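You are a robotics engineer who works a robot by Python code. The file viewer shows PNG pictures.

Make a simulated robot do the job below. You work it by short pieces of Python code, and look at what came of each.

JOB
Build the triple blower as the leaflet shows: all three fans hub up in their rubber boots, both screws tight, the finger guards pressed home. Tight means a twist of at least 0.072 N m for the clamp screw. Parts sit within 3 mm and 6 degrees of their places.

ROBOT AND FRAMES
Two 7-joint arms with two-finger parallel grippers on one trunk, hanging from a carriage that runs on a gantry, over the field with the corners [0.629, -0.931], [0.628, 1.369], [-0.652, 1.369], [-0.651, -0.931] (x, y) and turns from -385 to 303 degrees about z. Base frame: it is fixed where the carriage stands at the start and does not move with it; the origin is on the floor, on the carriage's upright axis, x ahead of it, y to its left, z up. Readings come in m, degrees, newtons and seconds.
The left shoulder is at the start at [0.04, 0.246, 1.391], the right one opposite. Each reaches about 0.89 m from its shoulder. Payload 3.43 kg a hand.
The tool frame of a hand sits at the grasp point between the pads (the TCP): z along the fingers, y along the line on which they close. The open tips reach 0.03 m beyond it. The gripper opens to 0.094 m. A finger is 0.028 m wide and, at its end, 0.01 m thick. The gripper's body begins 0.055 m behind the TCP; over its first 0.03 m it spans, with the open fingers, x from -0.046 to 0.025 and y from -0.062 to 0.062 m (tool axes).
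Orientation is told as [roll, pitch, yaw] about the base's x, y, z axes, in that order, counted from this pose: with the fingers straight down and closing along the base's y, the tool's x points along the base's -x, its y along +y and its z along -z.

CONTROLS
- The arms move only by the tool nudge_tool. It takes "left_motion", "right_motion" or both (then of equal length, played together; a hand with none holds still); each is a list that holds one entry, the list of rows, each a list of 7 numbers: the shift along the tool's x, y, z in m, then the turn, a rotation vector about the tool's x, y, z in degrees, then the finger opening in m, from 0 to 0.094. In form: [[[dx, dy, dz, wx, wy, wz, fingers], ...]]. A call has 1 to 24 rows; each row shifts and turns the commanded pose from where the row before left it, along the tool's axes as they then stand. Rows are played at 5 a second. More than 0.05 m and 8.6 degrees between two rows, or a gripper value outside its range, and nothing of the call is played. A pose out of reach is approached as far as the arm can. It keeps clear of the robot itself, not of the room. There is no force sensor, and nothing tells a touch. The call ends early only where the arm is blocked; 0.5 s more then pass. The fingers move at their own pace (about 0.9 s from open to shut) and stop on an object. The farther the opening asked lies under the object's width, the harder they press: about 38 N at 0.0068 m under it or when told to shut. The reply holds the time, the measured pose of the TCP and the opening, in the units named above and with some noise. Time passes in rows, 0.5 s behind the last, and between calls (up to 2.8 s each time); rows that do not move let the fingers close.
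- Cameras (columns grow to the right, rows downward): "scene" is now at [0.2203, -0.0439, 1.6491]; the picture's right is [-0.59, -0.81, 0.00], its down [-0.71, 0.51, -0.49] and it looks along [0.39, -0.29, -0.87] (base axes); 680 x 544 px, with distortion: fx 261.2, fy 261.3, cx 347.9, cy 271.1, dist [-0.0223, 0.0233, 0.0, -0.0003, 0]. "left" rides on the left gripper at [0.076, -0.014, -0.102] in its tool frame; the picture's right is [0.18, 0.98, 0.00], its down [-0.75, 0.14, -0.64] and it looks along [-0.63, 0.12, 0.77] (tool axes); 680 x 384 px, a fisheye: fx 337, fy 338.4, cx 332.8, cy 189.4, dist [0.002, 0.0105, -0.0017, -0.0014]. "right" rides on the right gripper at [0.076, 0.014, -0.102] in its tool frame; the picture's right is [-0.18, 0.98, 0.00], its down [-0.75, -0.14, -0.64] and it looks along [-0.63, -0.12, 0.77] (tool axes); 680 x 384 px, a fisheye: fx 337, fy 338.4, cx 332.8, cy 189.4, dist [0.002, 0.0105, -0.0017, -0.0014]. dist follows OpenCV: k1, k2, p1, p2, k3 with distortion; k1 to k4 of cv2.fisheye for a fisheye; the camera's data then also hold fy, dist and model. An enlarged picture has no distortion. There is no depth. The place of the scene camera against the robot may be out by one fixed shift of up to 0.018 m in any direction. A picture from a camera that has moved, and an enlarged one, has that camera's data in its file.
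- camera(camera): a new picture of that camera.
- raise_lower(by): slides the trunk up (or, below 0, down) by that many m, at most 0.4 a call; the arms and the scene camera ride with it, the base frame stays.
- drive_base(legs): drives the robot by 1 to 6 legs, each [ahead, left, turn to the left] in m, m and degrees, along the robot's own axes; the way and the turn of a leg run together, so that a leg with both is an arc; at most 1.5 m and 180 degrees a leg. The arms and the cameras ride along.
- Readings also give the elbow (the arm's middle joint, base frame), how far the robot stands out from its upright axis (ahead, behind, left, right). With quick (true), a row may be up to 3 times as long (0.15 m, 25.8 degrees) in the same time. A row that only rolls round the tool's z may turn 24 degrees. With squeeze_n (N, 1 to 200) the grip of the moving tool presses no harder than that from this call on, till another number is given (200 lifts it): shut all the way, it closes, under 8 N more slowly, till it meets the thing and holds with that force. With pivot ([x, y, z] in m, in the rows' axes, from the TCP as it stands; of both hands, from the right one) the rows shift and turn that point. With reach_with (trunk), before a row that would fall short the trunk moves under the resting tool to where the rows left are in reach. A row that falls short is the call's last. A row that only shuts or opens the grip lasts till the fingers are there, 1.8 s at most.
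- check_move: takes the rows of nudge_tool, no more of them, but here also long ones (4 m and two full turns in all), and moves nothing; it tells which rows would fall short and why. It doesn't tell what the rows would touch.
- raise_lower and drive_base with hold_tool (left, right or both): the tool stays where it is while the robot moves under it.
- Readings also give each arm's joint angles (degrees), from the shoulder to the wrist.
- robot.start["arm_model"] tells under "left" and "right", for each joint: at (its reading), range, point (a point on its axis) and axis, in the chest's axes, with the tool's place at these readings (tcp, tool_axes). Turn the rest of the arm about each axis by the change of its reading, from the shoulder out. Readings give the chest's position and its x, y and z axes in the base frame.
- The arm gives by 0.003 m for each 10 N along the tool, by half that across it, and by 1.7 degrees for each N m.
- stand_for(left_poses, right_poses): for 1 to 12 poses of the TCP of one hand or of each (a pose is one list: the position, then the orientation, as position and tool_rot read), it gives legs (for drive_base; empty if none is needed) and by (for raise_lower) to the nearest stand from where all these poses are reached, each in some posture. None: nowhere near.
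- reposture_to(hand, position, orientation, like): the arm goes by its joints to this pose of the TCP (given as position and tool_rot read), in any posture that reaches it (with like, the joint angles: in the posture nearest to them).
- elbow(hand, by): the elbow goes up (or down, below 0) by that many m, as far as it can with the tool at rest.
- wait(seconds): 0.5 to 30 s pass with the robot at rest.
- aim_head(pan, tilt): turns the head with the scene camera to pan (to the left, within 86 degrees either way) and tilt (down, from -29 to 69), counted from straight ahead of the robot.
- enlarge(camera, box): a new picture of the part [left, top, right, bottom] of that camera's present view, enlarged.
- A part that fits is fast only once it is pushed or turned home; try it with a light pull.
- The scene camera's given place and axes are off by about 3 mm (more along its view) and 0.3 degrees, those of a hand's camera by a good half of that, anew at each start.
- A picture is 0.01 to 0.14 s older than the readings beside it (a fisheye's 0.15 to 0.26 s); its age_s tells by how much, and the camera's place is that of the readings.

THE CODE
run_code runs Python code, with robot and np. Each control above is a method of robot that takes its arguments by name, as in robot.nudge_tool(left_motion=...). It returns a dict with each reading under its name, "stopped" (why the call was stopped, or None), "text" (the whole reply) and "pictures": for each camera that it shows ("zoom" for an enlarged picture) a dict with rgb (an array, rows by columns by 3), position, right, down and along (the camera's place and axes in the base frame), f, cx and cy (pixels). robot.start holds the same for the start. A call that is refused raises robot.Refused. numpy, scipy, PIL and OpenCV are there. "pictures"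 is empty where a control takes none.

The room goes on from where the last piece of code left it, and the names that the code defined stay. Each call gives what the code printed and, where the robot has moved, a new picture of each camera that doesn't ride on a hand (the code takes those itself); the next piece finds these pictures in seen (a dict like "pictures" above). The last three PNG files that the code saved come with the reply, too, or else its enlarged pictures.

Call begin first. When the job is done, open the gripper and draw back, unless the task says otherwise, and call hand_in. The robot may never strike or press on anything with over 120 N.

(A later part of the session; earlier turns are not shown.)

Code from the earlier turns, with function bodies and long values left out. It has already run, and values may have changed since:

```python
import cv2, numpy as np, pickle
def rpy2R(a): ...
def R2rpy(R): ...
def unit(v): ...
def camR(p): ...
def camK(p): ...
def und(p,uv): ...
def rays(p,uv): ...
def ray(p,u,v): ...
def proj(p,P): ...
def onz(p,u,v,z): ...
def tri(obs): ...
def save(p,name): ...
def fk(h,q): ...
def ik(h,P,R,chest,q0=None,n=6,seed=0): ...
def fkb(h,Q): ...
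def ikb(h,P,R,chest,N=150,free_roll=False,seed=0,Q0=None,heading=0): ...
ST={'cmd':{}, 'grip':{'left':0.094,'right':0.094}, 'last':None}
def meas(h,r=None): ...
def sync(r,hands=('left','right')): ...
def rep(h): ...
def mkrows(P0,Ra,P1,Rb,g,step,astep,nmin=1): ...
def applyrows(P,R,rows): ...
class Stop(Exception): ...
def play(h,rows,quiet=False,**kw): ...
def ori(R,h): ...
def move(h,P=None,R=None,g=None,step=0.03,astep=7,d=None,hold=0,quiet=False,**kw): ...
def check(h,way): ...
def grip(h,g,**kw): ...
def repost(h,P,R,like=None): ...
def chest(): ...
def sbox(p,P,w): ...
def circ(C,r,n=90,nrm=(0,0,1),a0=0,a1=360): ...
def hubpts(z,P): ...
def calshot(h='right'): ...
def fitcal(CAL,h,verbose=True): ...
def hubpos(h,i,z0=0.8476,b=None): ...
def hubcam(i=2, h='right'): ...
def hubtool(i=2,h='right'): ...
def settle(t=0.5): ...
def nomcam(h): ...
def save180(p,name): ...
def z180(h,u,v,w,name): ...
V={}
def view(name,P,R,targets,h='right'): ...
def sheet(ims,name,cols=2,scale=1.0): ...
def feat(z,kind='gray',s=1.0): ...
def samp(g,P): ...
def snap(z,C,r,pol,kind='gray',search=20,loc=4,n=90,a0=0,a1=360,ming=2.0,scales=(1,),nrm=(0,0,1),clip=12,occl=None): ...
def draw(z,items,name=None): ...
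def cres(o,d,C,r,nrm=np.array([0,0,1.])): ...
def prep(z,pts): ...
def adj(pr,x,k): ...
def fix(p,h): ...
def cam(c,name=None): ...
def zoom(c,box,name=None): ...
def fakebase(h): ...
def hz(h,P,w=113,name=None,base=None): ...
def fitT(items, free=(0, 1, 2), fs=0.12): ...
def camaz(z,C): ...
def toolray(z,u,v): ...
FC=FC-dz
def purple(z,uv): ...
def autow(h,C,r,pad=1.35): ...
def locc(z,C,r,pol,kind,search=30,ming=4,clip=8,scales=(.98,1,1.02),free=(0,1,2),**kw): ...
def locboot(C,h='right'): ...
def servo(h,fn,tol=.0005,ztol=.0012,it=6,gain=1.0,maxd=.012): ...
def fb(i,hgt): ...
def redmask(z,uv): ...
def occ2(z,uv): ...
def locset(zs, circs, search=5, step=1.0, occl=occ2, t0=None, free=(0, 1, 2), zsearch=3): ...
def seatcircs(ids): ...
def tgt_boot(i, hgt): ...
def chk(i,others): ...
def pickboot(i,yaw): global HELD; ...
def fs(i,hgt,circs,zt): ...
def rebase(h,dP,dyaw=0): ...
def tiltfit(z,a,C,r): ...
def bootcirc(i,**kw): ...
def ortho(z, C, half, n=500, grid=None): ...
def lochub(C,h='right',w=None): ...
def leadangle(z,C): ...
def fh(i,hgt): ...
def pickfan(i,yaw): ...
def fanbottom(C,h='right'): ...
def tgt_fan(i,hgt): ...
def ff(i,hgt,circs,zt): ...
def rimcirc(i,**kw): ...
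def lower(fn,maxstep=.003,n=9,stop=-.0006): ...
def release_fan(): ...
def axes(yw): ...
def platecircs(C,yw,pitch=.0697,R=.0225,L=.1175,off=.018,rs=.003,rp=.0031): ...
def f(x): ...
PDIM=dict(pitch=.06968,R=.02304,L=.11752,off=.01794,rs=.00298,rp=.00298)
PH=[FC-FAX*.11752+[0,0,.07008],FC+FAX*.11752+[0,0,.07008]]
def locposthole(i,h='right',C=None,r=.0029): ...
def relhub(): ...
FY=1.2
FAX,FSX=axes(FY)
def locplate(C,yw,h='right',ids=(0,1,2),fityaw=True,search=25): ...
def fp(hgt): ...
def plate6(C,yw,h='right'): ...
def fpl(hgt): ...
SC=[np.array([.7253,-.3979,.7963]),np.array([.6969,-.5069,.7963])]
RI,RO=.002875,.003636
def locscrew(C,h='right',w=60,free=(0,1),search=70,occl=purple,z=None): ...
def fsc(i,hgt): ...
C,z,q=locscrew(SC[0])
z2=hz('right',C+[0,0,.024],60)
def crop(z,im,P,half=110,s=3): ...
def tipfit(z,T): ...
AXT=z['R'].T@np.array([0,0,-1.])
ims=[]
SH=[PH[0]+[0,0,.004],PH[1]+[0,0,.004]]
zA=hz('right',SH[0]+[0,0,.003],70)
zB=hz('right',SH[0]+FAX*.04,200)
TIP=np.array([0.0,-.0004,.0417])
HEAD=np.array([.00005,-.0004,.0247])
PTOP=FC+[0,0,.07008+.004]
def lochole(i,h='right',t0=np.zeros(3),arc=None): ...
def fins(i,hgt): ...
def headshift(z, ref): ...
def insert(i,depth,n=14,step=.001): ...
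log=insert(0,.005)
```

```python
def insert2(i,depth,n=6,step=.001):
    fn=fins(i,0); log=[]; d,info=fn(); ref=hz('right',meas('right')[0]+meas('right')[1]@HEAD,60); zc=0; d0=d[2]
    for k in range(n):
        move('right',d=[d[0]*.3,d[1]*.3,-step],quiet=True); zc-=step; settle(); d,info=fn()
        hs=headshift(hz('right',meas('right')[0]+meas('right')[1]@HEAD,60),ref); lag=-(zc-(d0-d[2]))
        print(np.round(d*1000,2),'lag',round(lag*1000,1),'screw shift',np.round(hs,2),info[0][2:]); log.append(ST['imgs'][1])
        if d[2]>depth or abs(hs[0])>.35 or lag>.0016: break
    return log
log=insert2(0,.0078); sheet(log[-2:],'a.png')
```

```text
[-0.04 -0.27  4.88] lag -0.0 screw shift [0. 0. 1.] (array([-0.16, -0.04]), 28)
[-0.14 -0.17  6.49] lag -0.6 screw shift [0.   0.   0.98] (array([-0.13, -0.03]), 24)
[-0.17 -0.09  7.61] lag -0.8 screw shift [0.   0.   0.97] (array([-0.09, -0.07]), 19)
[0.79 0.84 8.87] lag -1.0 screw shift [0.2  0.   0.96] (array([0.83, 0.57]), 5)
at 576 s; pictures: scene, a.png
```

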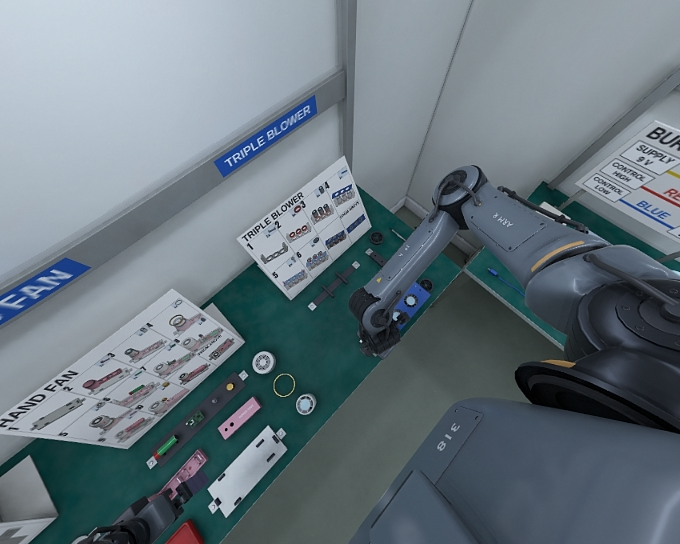

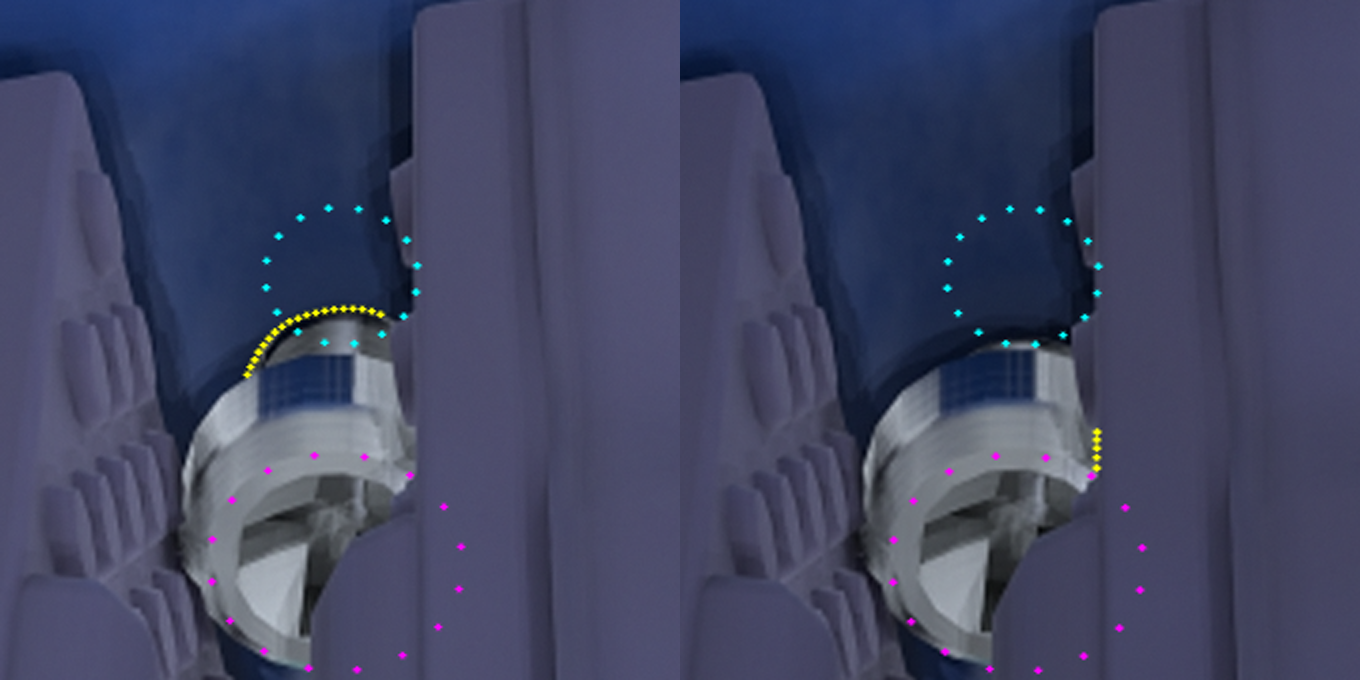

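```python
move('right',d=[0,0,.001],quiet=True); grip('right',.013); move('right',d=[0,0,.02],step=.005,quiet=True); grip('right',.03,quiet=True); settle()
def screwstate(i,h='right',guess=.007):
    Cb=PTOP+FAX*.06968*(2*i-1); zb=hz(h,Cb,autow(h,Cb,.024,1.3))
    Cb2,rms,n,ab=locc(zb,Cb,PDIM['R'],1,'blue',search=30,scales=(.99,1,1.01),ming=3,clip=10); t=Cb2-Cb
    C,z,q=locscrew(SH[i]+t+[0,0,guess],h=h,search=50); o=z['position']; d=unit(C-o); A=SH[i]+t
    s=((A-o)[:2]@d[:2])/(d[:2]@d[:2]); X=o+d*s
    print('head top over plate (on the axis)',np.round((X-A)*1000,2),q,n); return X-A,z,t
RI,RO=.002864,.003622
X,z,t=screwstate(0)
sheet([crop(z,z['rgb'],SH[0]+t+X,170,2),crop(z,ST['img'],SH[0]+t+X,170,2)],'a.png')
```

```text
right t577.8 pos [ 0.5456 -0.2229  0.8997] rpy [-0.1, 0.0, 91.2] w 0.0128 dev mm [-1.7 -2.3 -1.6] deg [ 0.  -0.1 -0. ] q [  57   36 -113  118  -61  -43   74] 
head top over plate (on the axis) [-0.02  0.    6.75] (0.031, 115, 75.1, 'dz by size', np.float64(0.55)) 61
at 580 s; pictures: scene, a.png
```

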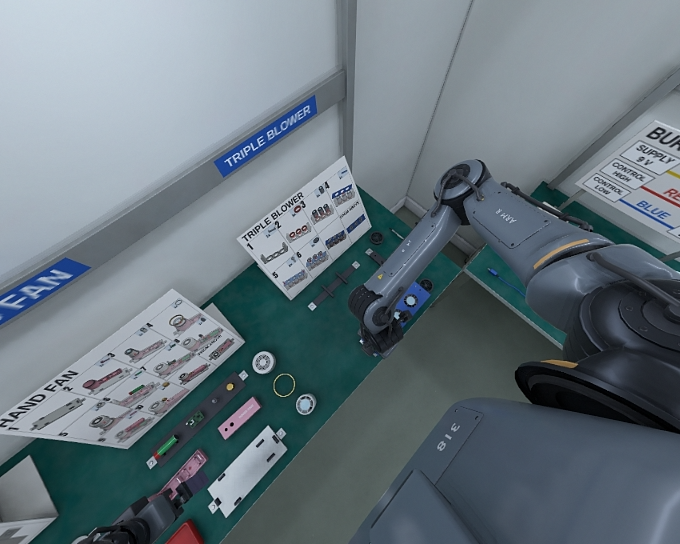

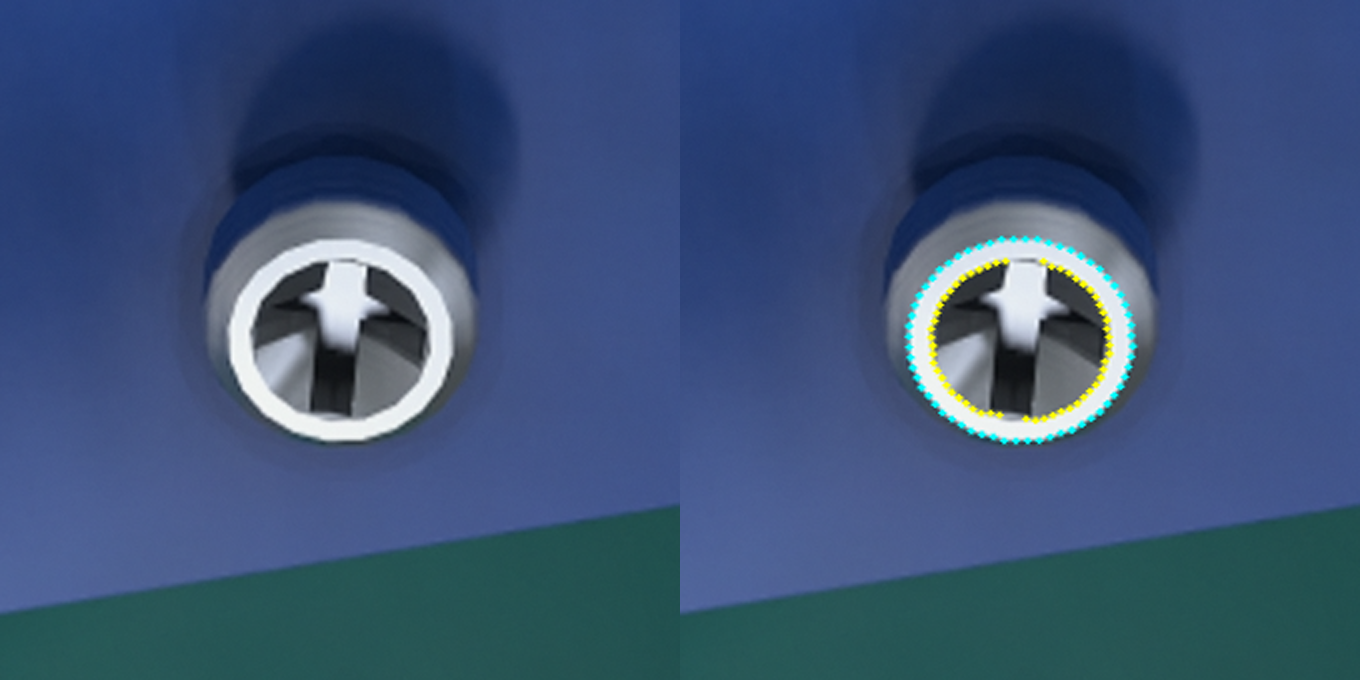

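```python
SC[1][2]=.7970; SC[1][:2]=[.6965,-.5073]
move('right',d=[0,0,.04],quiet=True)
move('right',SC[1]+[0,0,.15],90,g=.018,quiet=True)
move('right',SC[1]+[0,0,.052],step=.02)
servo('right',fsc(1,.042),tol=.001,ztol=.002)
move('right',d=[0,0,-.008],step=.004,quiet=True); settle(); d,info=fsc(1,.034)(); print(d*1000,info)
move('right',d=d+[0,0,-.009],step=.003,quiet=True)
d=servo('right',fsc(1,.0248),tol=.0005,ztol=.0007,it=8,gain=.7)
sheet([ST['img'],cam('right')],'a.png')
```

```text
right t585.3 pos [ 0.6963 -0.5091  0.8474] rpy [0.0, 0.3, 89.9] w 0.0174 dev mm [-0.2 -1.8 -1.6] deg [-0.3  0.  -0.1] q [  60   59 -113   83  -40  -10   22] 
  servo 0 [ 1.29  1.29 -8.84] ((0.037, 119, 78.9, 'dz by size', np.float64(1.12)), array([ 1. , -1. , -0.9]))
  servo 1 [ 0.29 -0.57  0.11] ((0.027, 120, 79.1, 'dz by size', np.float64(-0.2)), array([ 0.1, -0.7, -0.3]))
[ 0.4067 -0.2352 -0.6927] ((0.042, 120, 79.0, 'dz by size', np.float64(1.35)), array([-1.4,  0.4, -1.7]))
  servo 0 [-0.42  0.33 -0.31] ((0.02, 119, 79.1, 'dz by size', np.float64(0.07)), array([ 2.5,  1.3, -0.6]))
  servo 1 [-0.3   0.35 -0.34] ((0.024, 120, 79.1, 'dz by size', np.float64(0.17)), array([ 2.4,  1.2, -0.7]))
at 591 s; pictures: scene, a.png
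```

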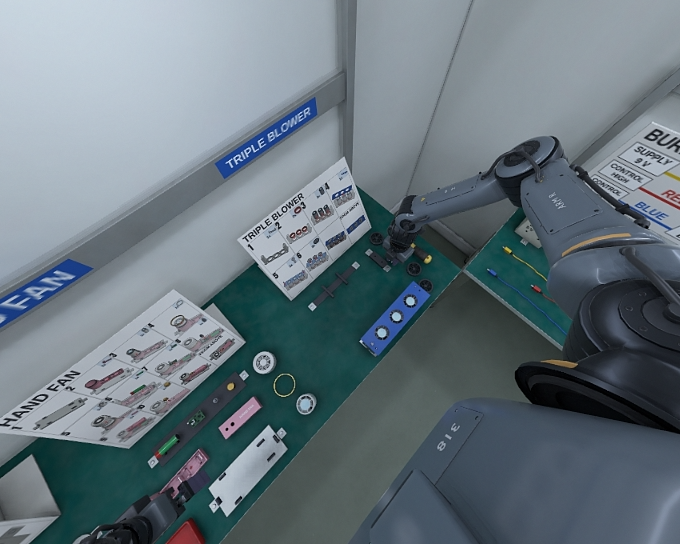

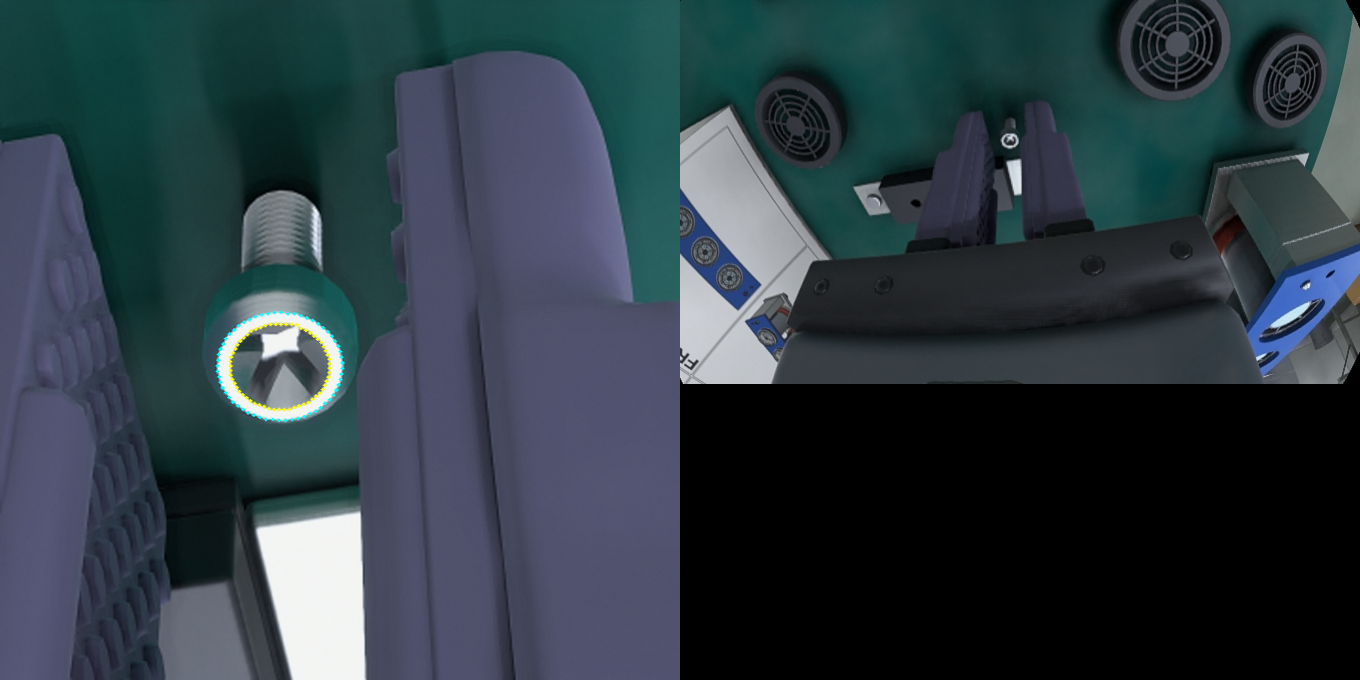

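```python
C,z,q=locscrew(SC[1]); PRE=np.array([0,-.00035,.0248])+z['R'].T@d; print('PRE',PRE*1000,q)
grip('right',.012,quiet=True); grip('right',0.0,squeeze_n=5,quiet=True); grip('right',0.0,squeeze_n=15)
move('right',d=[0,0,.004],step=.002,quiet=True); move('right',d=[0,0,.02],step=.01); settle()
z2=hz('right',C+[0,0,.024],60)
HEAD=PRE*[1,0,1]+[0,-.0004,0]; AXT=z['R'].T@np.array([0,0,-1.]); ims=[]
H=z2['tcp']+z2['R']@HEAD; T=H+z2['R']@AXT*.017; t,rms,n,a=tipfit(z2,T); print(z2['R'].T@t*1000,rms,n)
ims.append(crop(z2,draw(z2,[circ(H,RO,24),a]),(H+T)/2))
TIP=HEAD+AXT*.017+z2['R'].T@t; print(TIP*1000)
if np.abs(t).max()<.001:
    move('right',d=[0,0,.10],quiet=True)
    move('right',[.61,-.47,.96],180,quiet=True)
    move('right',SH[1]+[0,0,.09],270+FY,quiet=True)
    move('right',SH[1]+[0,0,.014]-ST['cmd']['right'][1]@TIP,step=.012)
    servo('right',fins(1,.005),tol=.001,ztol=.0015); ims+=ST['imgs']
sheet(ims,'a.png')
```

```text
PRE [-0.3512 -0.0535 25.1334] (0.024, 120, 79.1, 'dz by size', np.float64(0.17))
right t592.6 pos [ 0.6987 -0.5072  0.8217] rpy [0.0, 0.3, 89.8] w 0.0079 dev mm [ 0.8 -1.2 -0.8] deg [-0.3  0.  -0.2] q [  58   55 -114   78  -37   -8   22] 
right t594.2 pos [ 0.697  -0.5087  0.8456] rpy [-0.2, 0.5, 89.9] w 0.0079 dev mm [-0.9 -2.7 -0.9] deg [-0.5 -0.2 -0.1] q [  61   59 -114   82  -40  -10   23] 
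[-0.1014  0.08   -0.0006] 0.021215792283195204 14
[-0.5459 -0.3092 42.1325]
right t603.4 pos [ 0.5513 -0.4597  0.9226] rpy [-0.1, -0.2, -89.2] w 0.0079 dev mm [-0.6 -2.5  0.3] deg [-0.2  0.1 -0.4] q [  69   78 -126  119  -39  -28 -152] 
  servo 0 [ 0.51  0.67 -9.28] ((array([-0.6, -0.1, -0.2]), 58, array([0.17, 0.06]), 28), array([-0.4, -2. ,  0.6]))
  servo 1 [-0.51  0.4  -0.33] ((array([-1. ,  0.1, -0.5]), 61, array([0.15, 0.03]), 28), array([-0.4, -1.1, -0.2]))
at 605 s; pictures: scene, a.png
```

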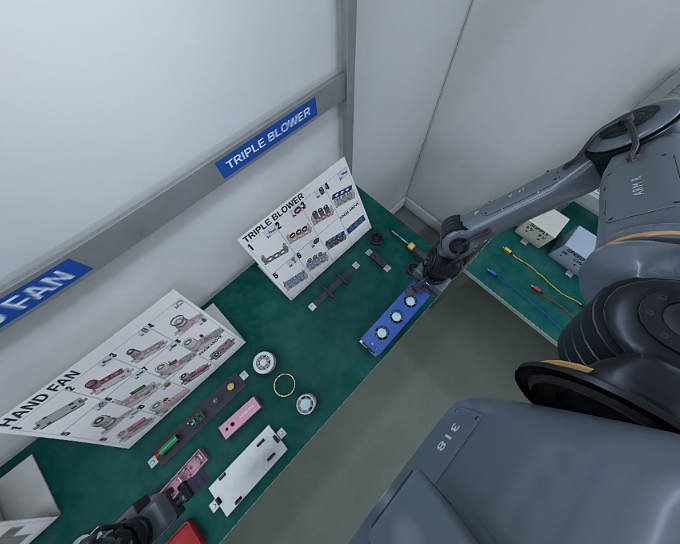

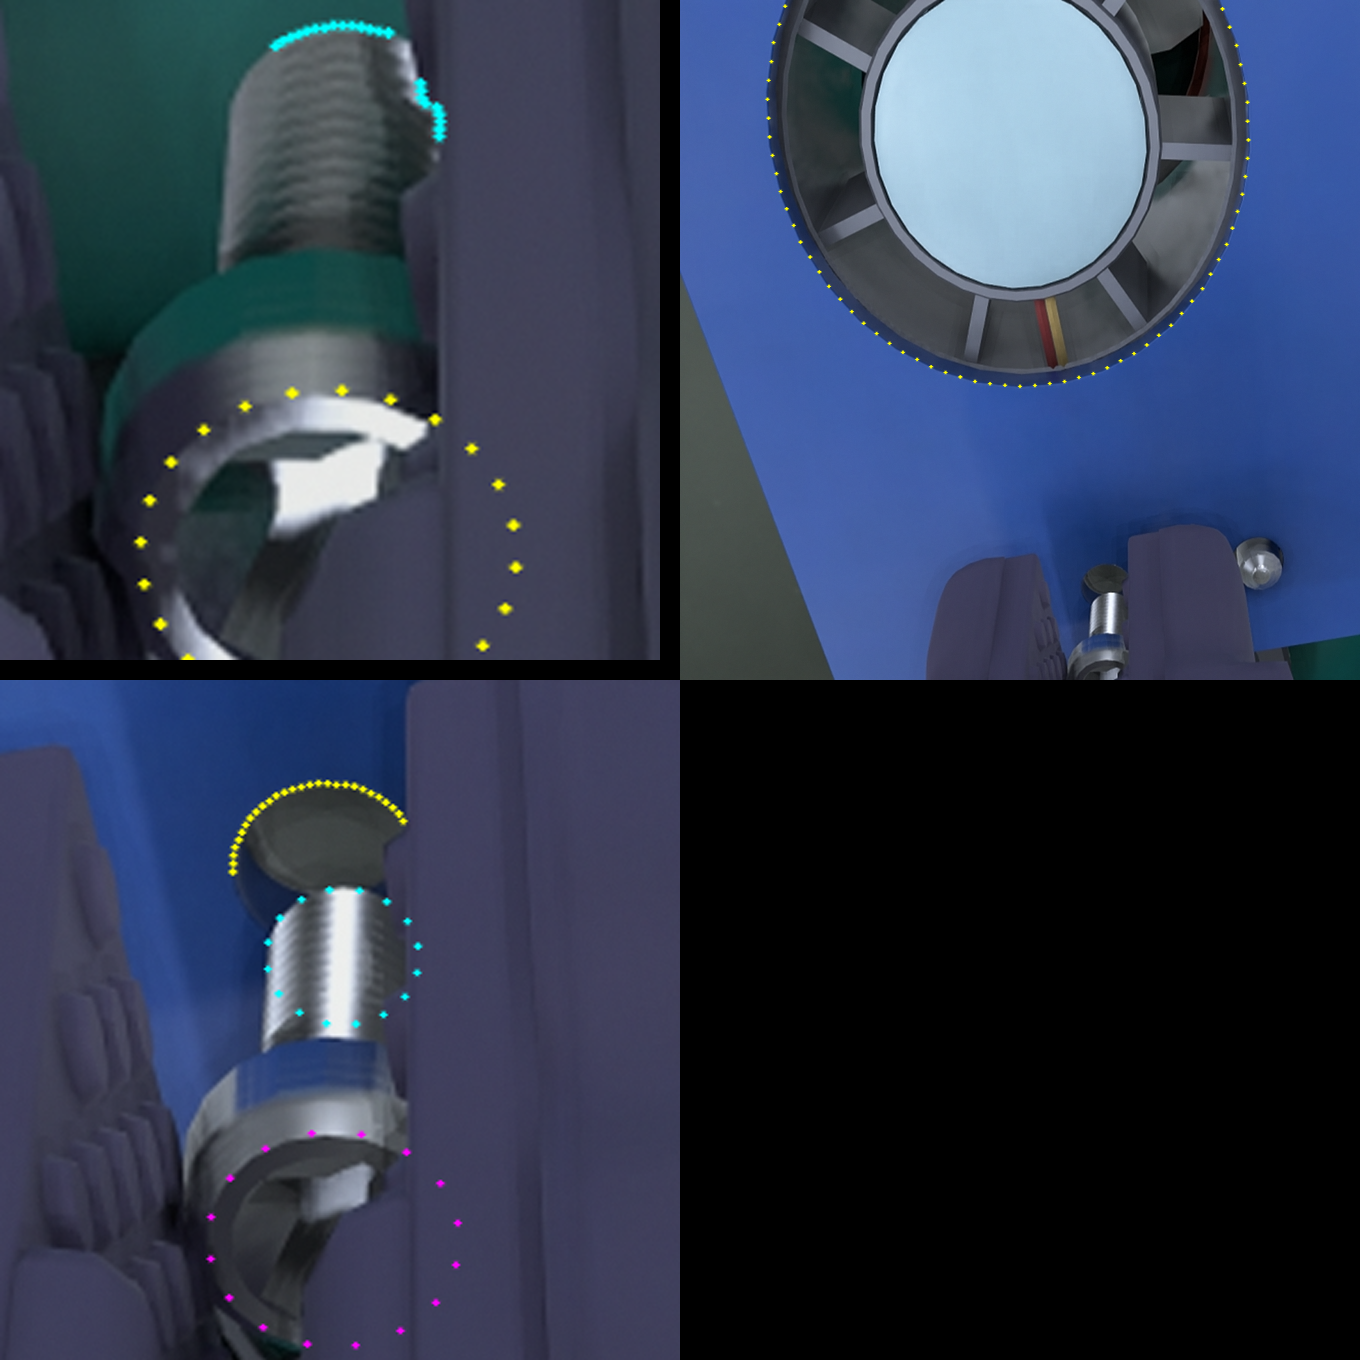

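```python
move('right',d=[-.0003,.0002,-.003],step=.0015,quiet=True); settle()
log=insert(1,.0035,n=16); sheet(log[-4:],'a.png')
```

```text
[-0.93  0.31 -1.47] lag -0.0 screw shift [0.   0.   0.99] (array([0.18, 0.02]), 30)
[-0.87  0.3  -1.5 ] lag 0.0 screw shift [0.   0.   0.99] (array([0.19, 0.01]), 31)
[-0.09 -0.32 -0.26] lag -1.2 screw shift [0.   0.   0.99] (array([0.12, 0.1 ]), 23)
[0.56 0.3  0.55] lag -1.0 screw shift [0.   0.   0.99] (array([ 0.11, -0.  ]), 21)
[ 0.45 -0.37  1.62] lag -1.1 screw shift [0.   0.   0.97] (array([-0.52,  0.04]), 21)
[ 0.42 -0.32  2.68] lag -1.2 screw shift [0.   0.   0.96] (array([-0.51,  0.14]), 23)
[0.31 0.31 3.75] lag -0.7 screw shift [0.   0.   0.97] (array([0.07, 0.08]), 25)
at 613 s; pictures: scene, a.png
```

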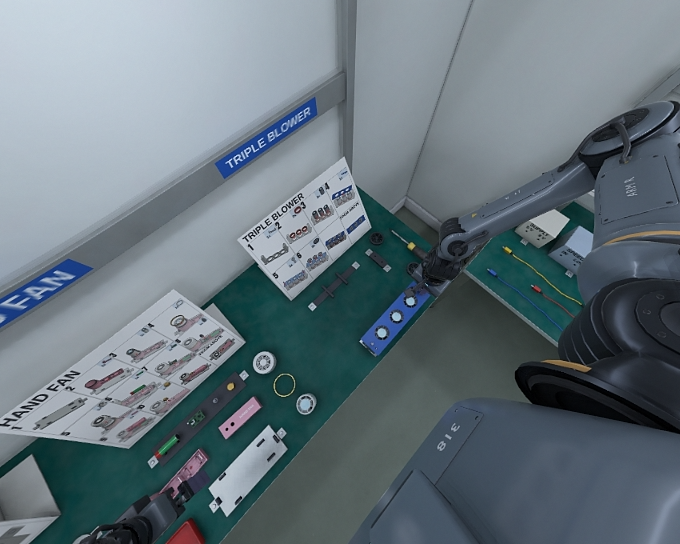

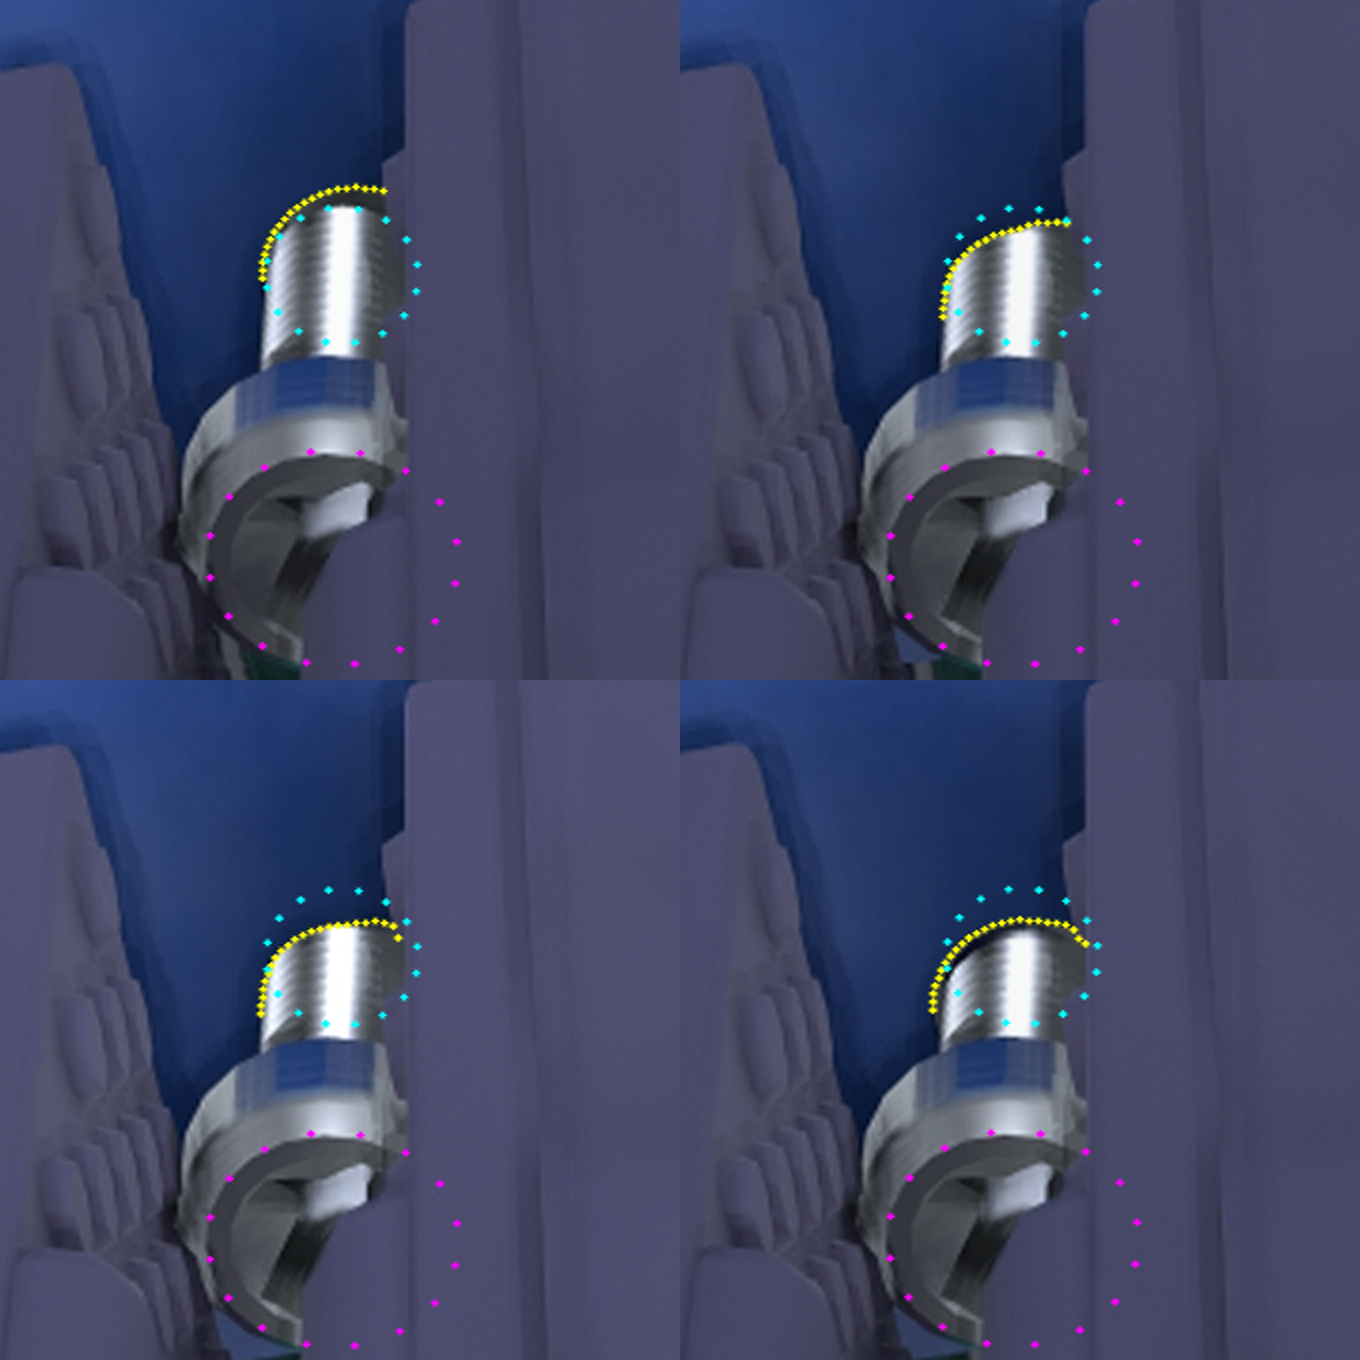

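```python
log=insert2(1,.0072)
grip('right',.013); move('right',d=[0,0,.02],step=.005,quiet=True); grip('right',.03,quiet=True); settle()
X,z,t=screwstate(1)
sheet([log[-1],crop(z,z['rgb'],SH[1]+t+X,170,2)],'a.png')
```

```text
[0.39 0.15 4.71] lag 0.0 screw shift [0.   0.   0.99] (array([0.14, 0.01]), 24)
[0.38 0.22 5.81] lag -0.1 screw shift [0.   0.   0.97] (array([0.14, 0.05]), 24)
[0.37 0.11 6.73] lag 0.0 screw shift [0.   0.   0.96] (array([ 0.11, -0.  ]), 21)
[-0.24 -0.02  6.9 ] lag 0.8 screw shift [0.   0.   0.95] (array([0.12, 0.08]), 23)
[-0.81  0.56  7.8 ] lag 0.9 screw shift [0.   0.   0.95] (array([0.14, 0.02]), 28)
right t619.0 pos [ 0.5516 -0.4574  0.8996] rpy [-0.1, -0.2, -89.2] w 0.0131 dev mm [-0.3 -1.8 -0.9] deg [-0.2  0.1 -0.4] q [  66   74 -127  115  -35  -28 -152] 
head top over plate (on the axis) [ 0.49 -0.09  8.39] (0.035, 115, 72.4, 'dz by size', np.float64(0.44)) 60
at 621 s; pictures: scene, a.png
```

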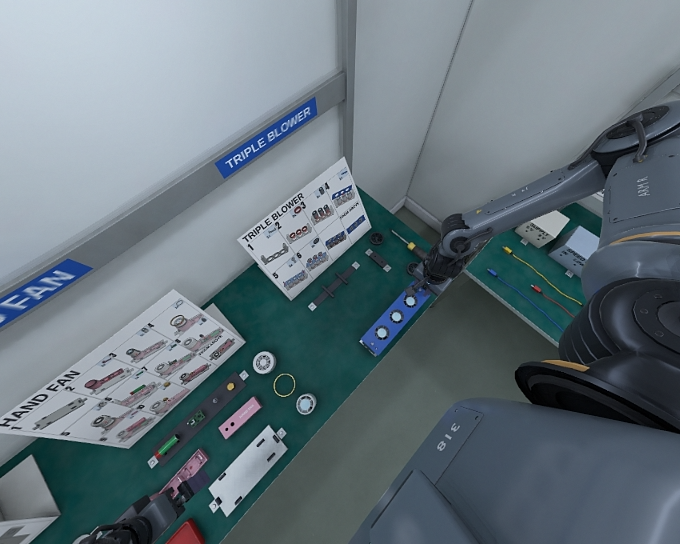

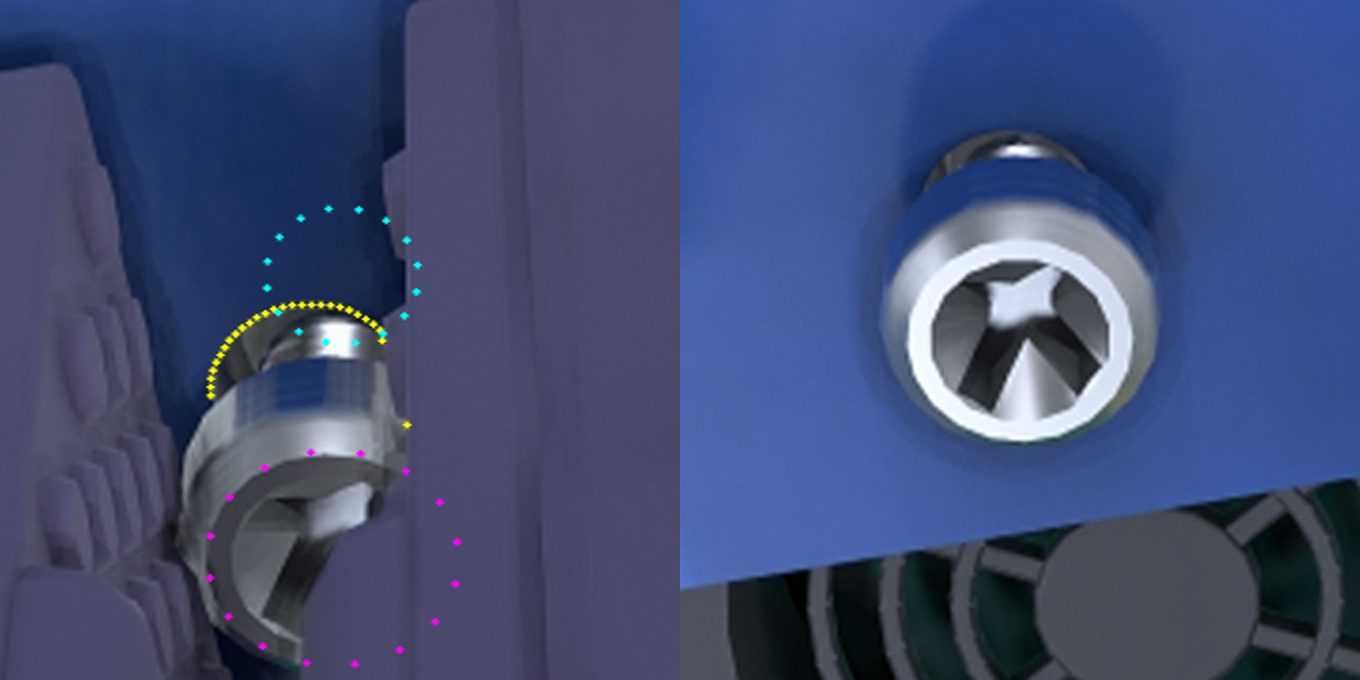

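```python
move('right',d=[0,0,.05],quiet=True,g=.07)
TT={'tip':([.795,-.607,.785],70),'hd':([.65,-.607,.795],230),'all':([.70,-.607,.795],380),'neck':([.70,-.607,.795],120)}
v=view('d1',[.65,-.56,.93],270,TT)
v=view('d2',[.71,-.607,.93],180,TT)
v=view('d3',[.69,-.655,.92],90,TT); rep('right')
sheet([V['d1']['all'],V['d2']['all'],V['d3']['all'],V['d3']['hd']],'a.png')
```

```text
right t631.5 pos [ 0.6894 -0.655   0.9197] rpy [0.0, -0.1, 90.0] w 0.0705 dev mm [-0.6  0.  -0.3] deg [ 0.1 -0.   0. ] q [ 53  73 -93  75 -51   0   2]
at 631 s; pictures: scene, a.png
```

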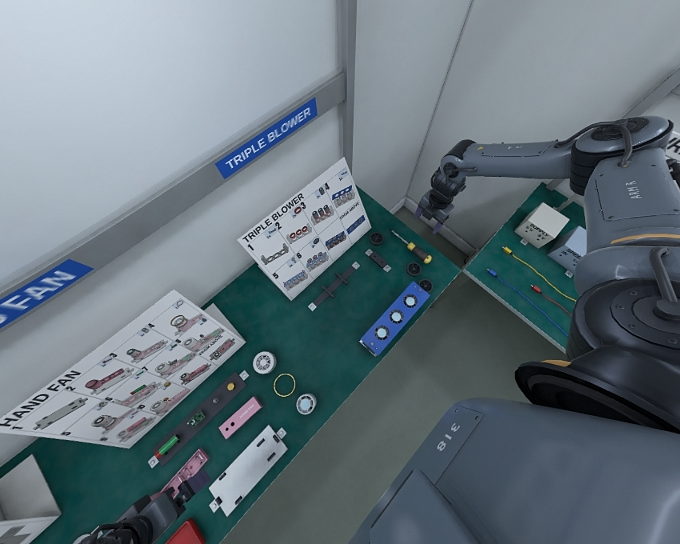

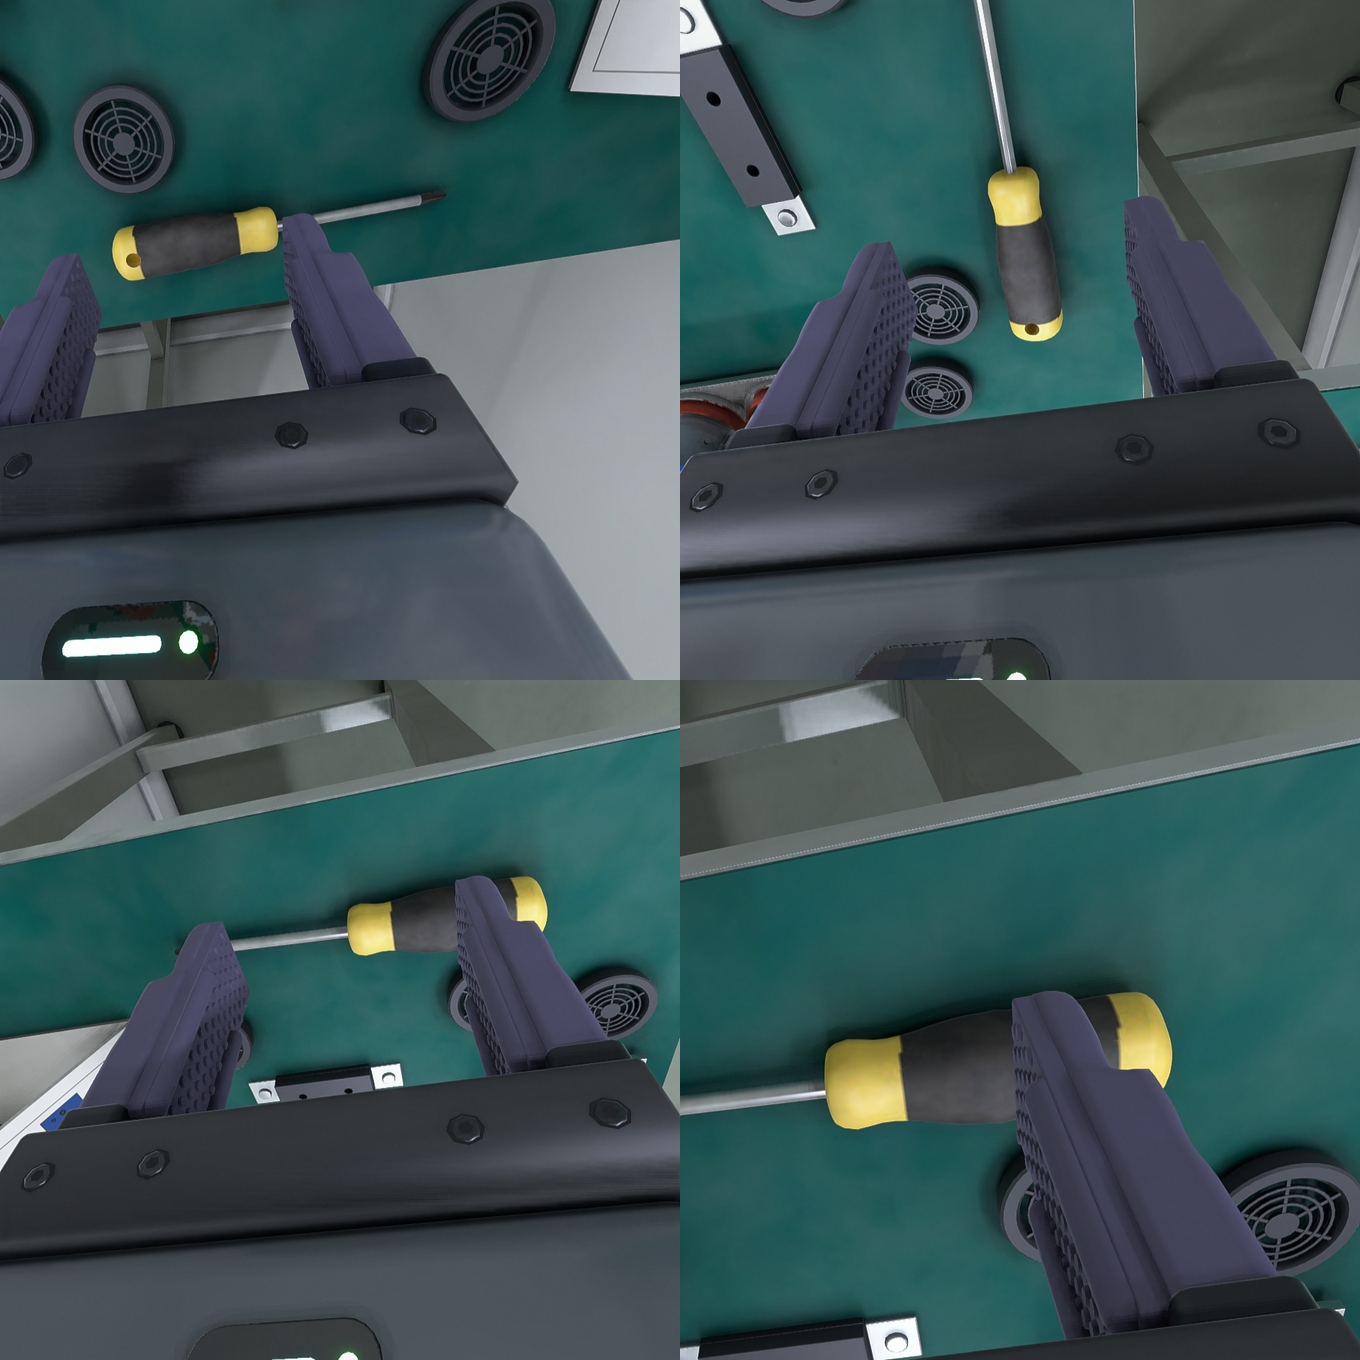

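```python
Tp,e=tri([(V['c4']['tip'],418,375),(V['c5']['tip'],364,459),(V['d1']['all'],446,194)]); print('tip',Tp,e)
Nk,e=tri([(V['d1']['all'],278,227),(V['d2']['all'],331.5,171),(V['d3']['all'],349,252),(V['d3']['hd'],146,409)]); print('neck',Nk,e)
Hl,e=tri([(V['d1']['all'],133,261),(V['d2']['all'],352,329),(V['c3']['hd'],348,151)]); print('hang hole',Hl,e)
u=unit(Tp-Nk); print(u,np.linalg.norm(Tp-Nk))
def gridim(z,C,half,n=800):
    im=ortho(z,C,half,n); s=n/(2*half)
    for k in range(-20,21):
        p=int(round(n/2-k*.01*s)); cv2.line(im,(0,p),(12 if k%5 else n,p),(255,255,255),1); cv2.line(im,(p,0),(p,12 if k%5 else n),(255,255,255),1)
    return im
C=np.array([.65,-.607,.796]); sheet([gridim(V['d1']['hd'],C,.07),gridim(V['d2']['hd'],C,.07)],'a.png')
```

```text
tip [ 0.8012 -0.6059  0.7817] [0.0012 0.0009 0.0004]
neck [ 0.6978 -0.6035  0.7899] [0.0012 0.001  0.0008 0.0004]
hang hole [ 0.6097 -0.5986  0.8105] [0.0004 0.0003 0.0003]
[ 0.9966 -0.0228 -0.079 ] 0.10378985238530584
at 631 s; pictures: a.png
```

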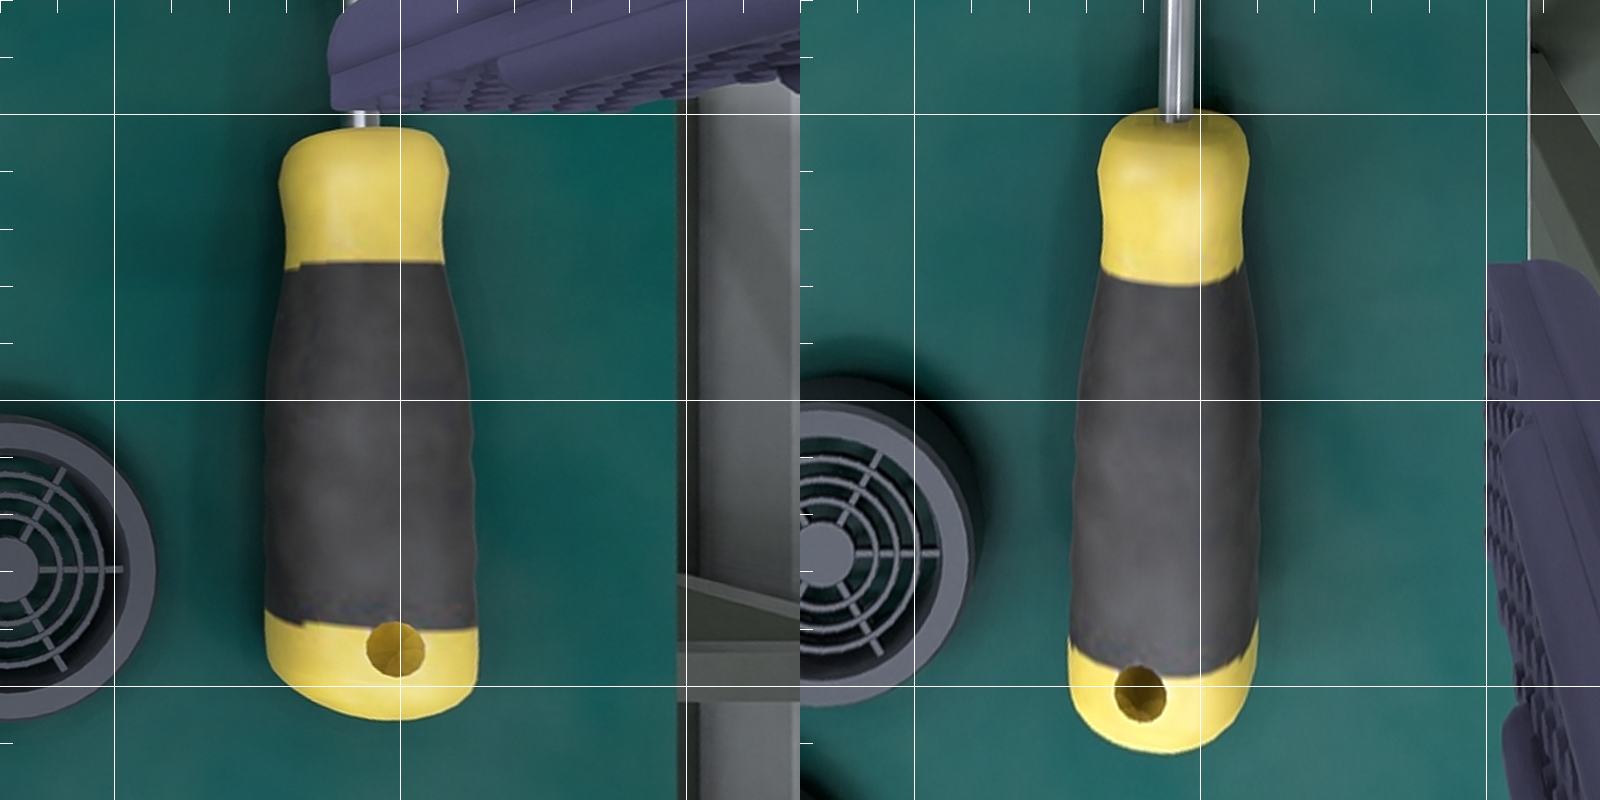

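```python
DRV0=dict(tip=Tp.copy(),neck=Nk.copy())
grip('right',.094,quiet=True); settle(); sync(ST['last'],['left'])
rL=zoom('right',[190,110,270,190]); rR=zoom('right',[400,75,480,155])
lL=zoom('left',[190,75,270,155]); lR=zoom('left',[400,110,480,190])
sheet([rL,rR,lL,lR],'a.png'); print(ST['last']['left_grip_width'],ST['last']['right_grip_width'])
```

```text
0.0942 0.0939
at 633 s; pictures: scene, a.png
```

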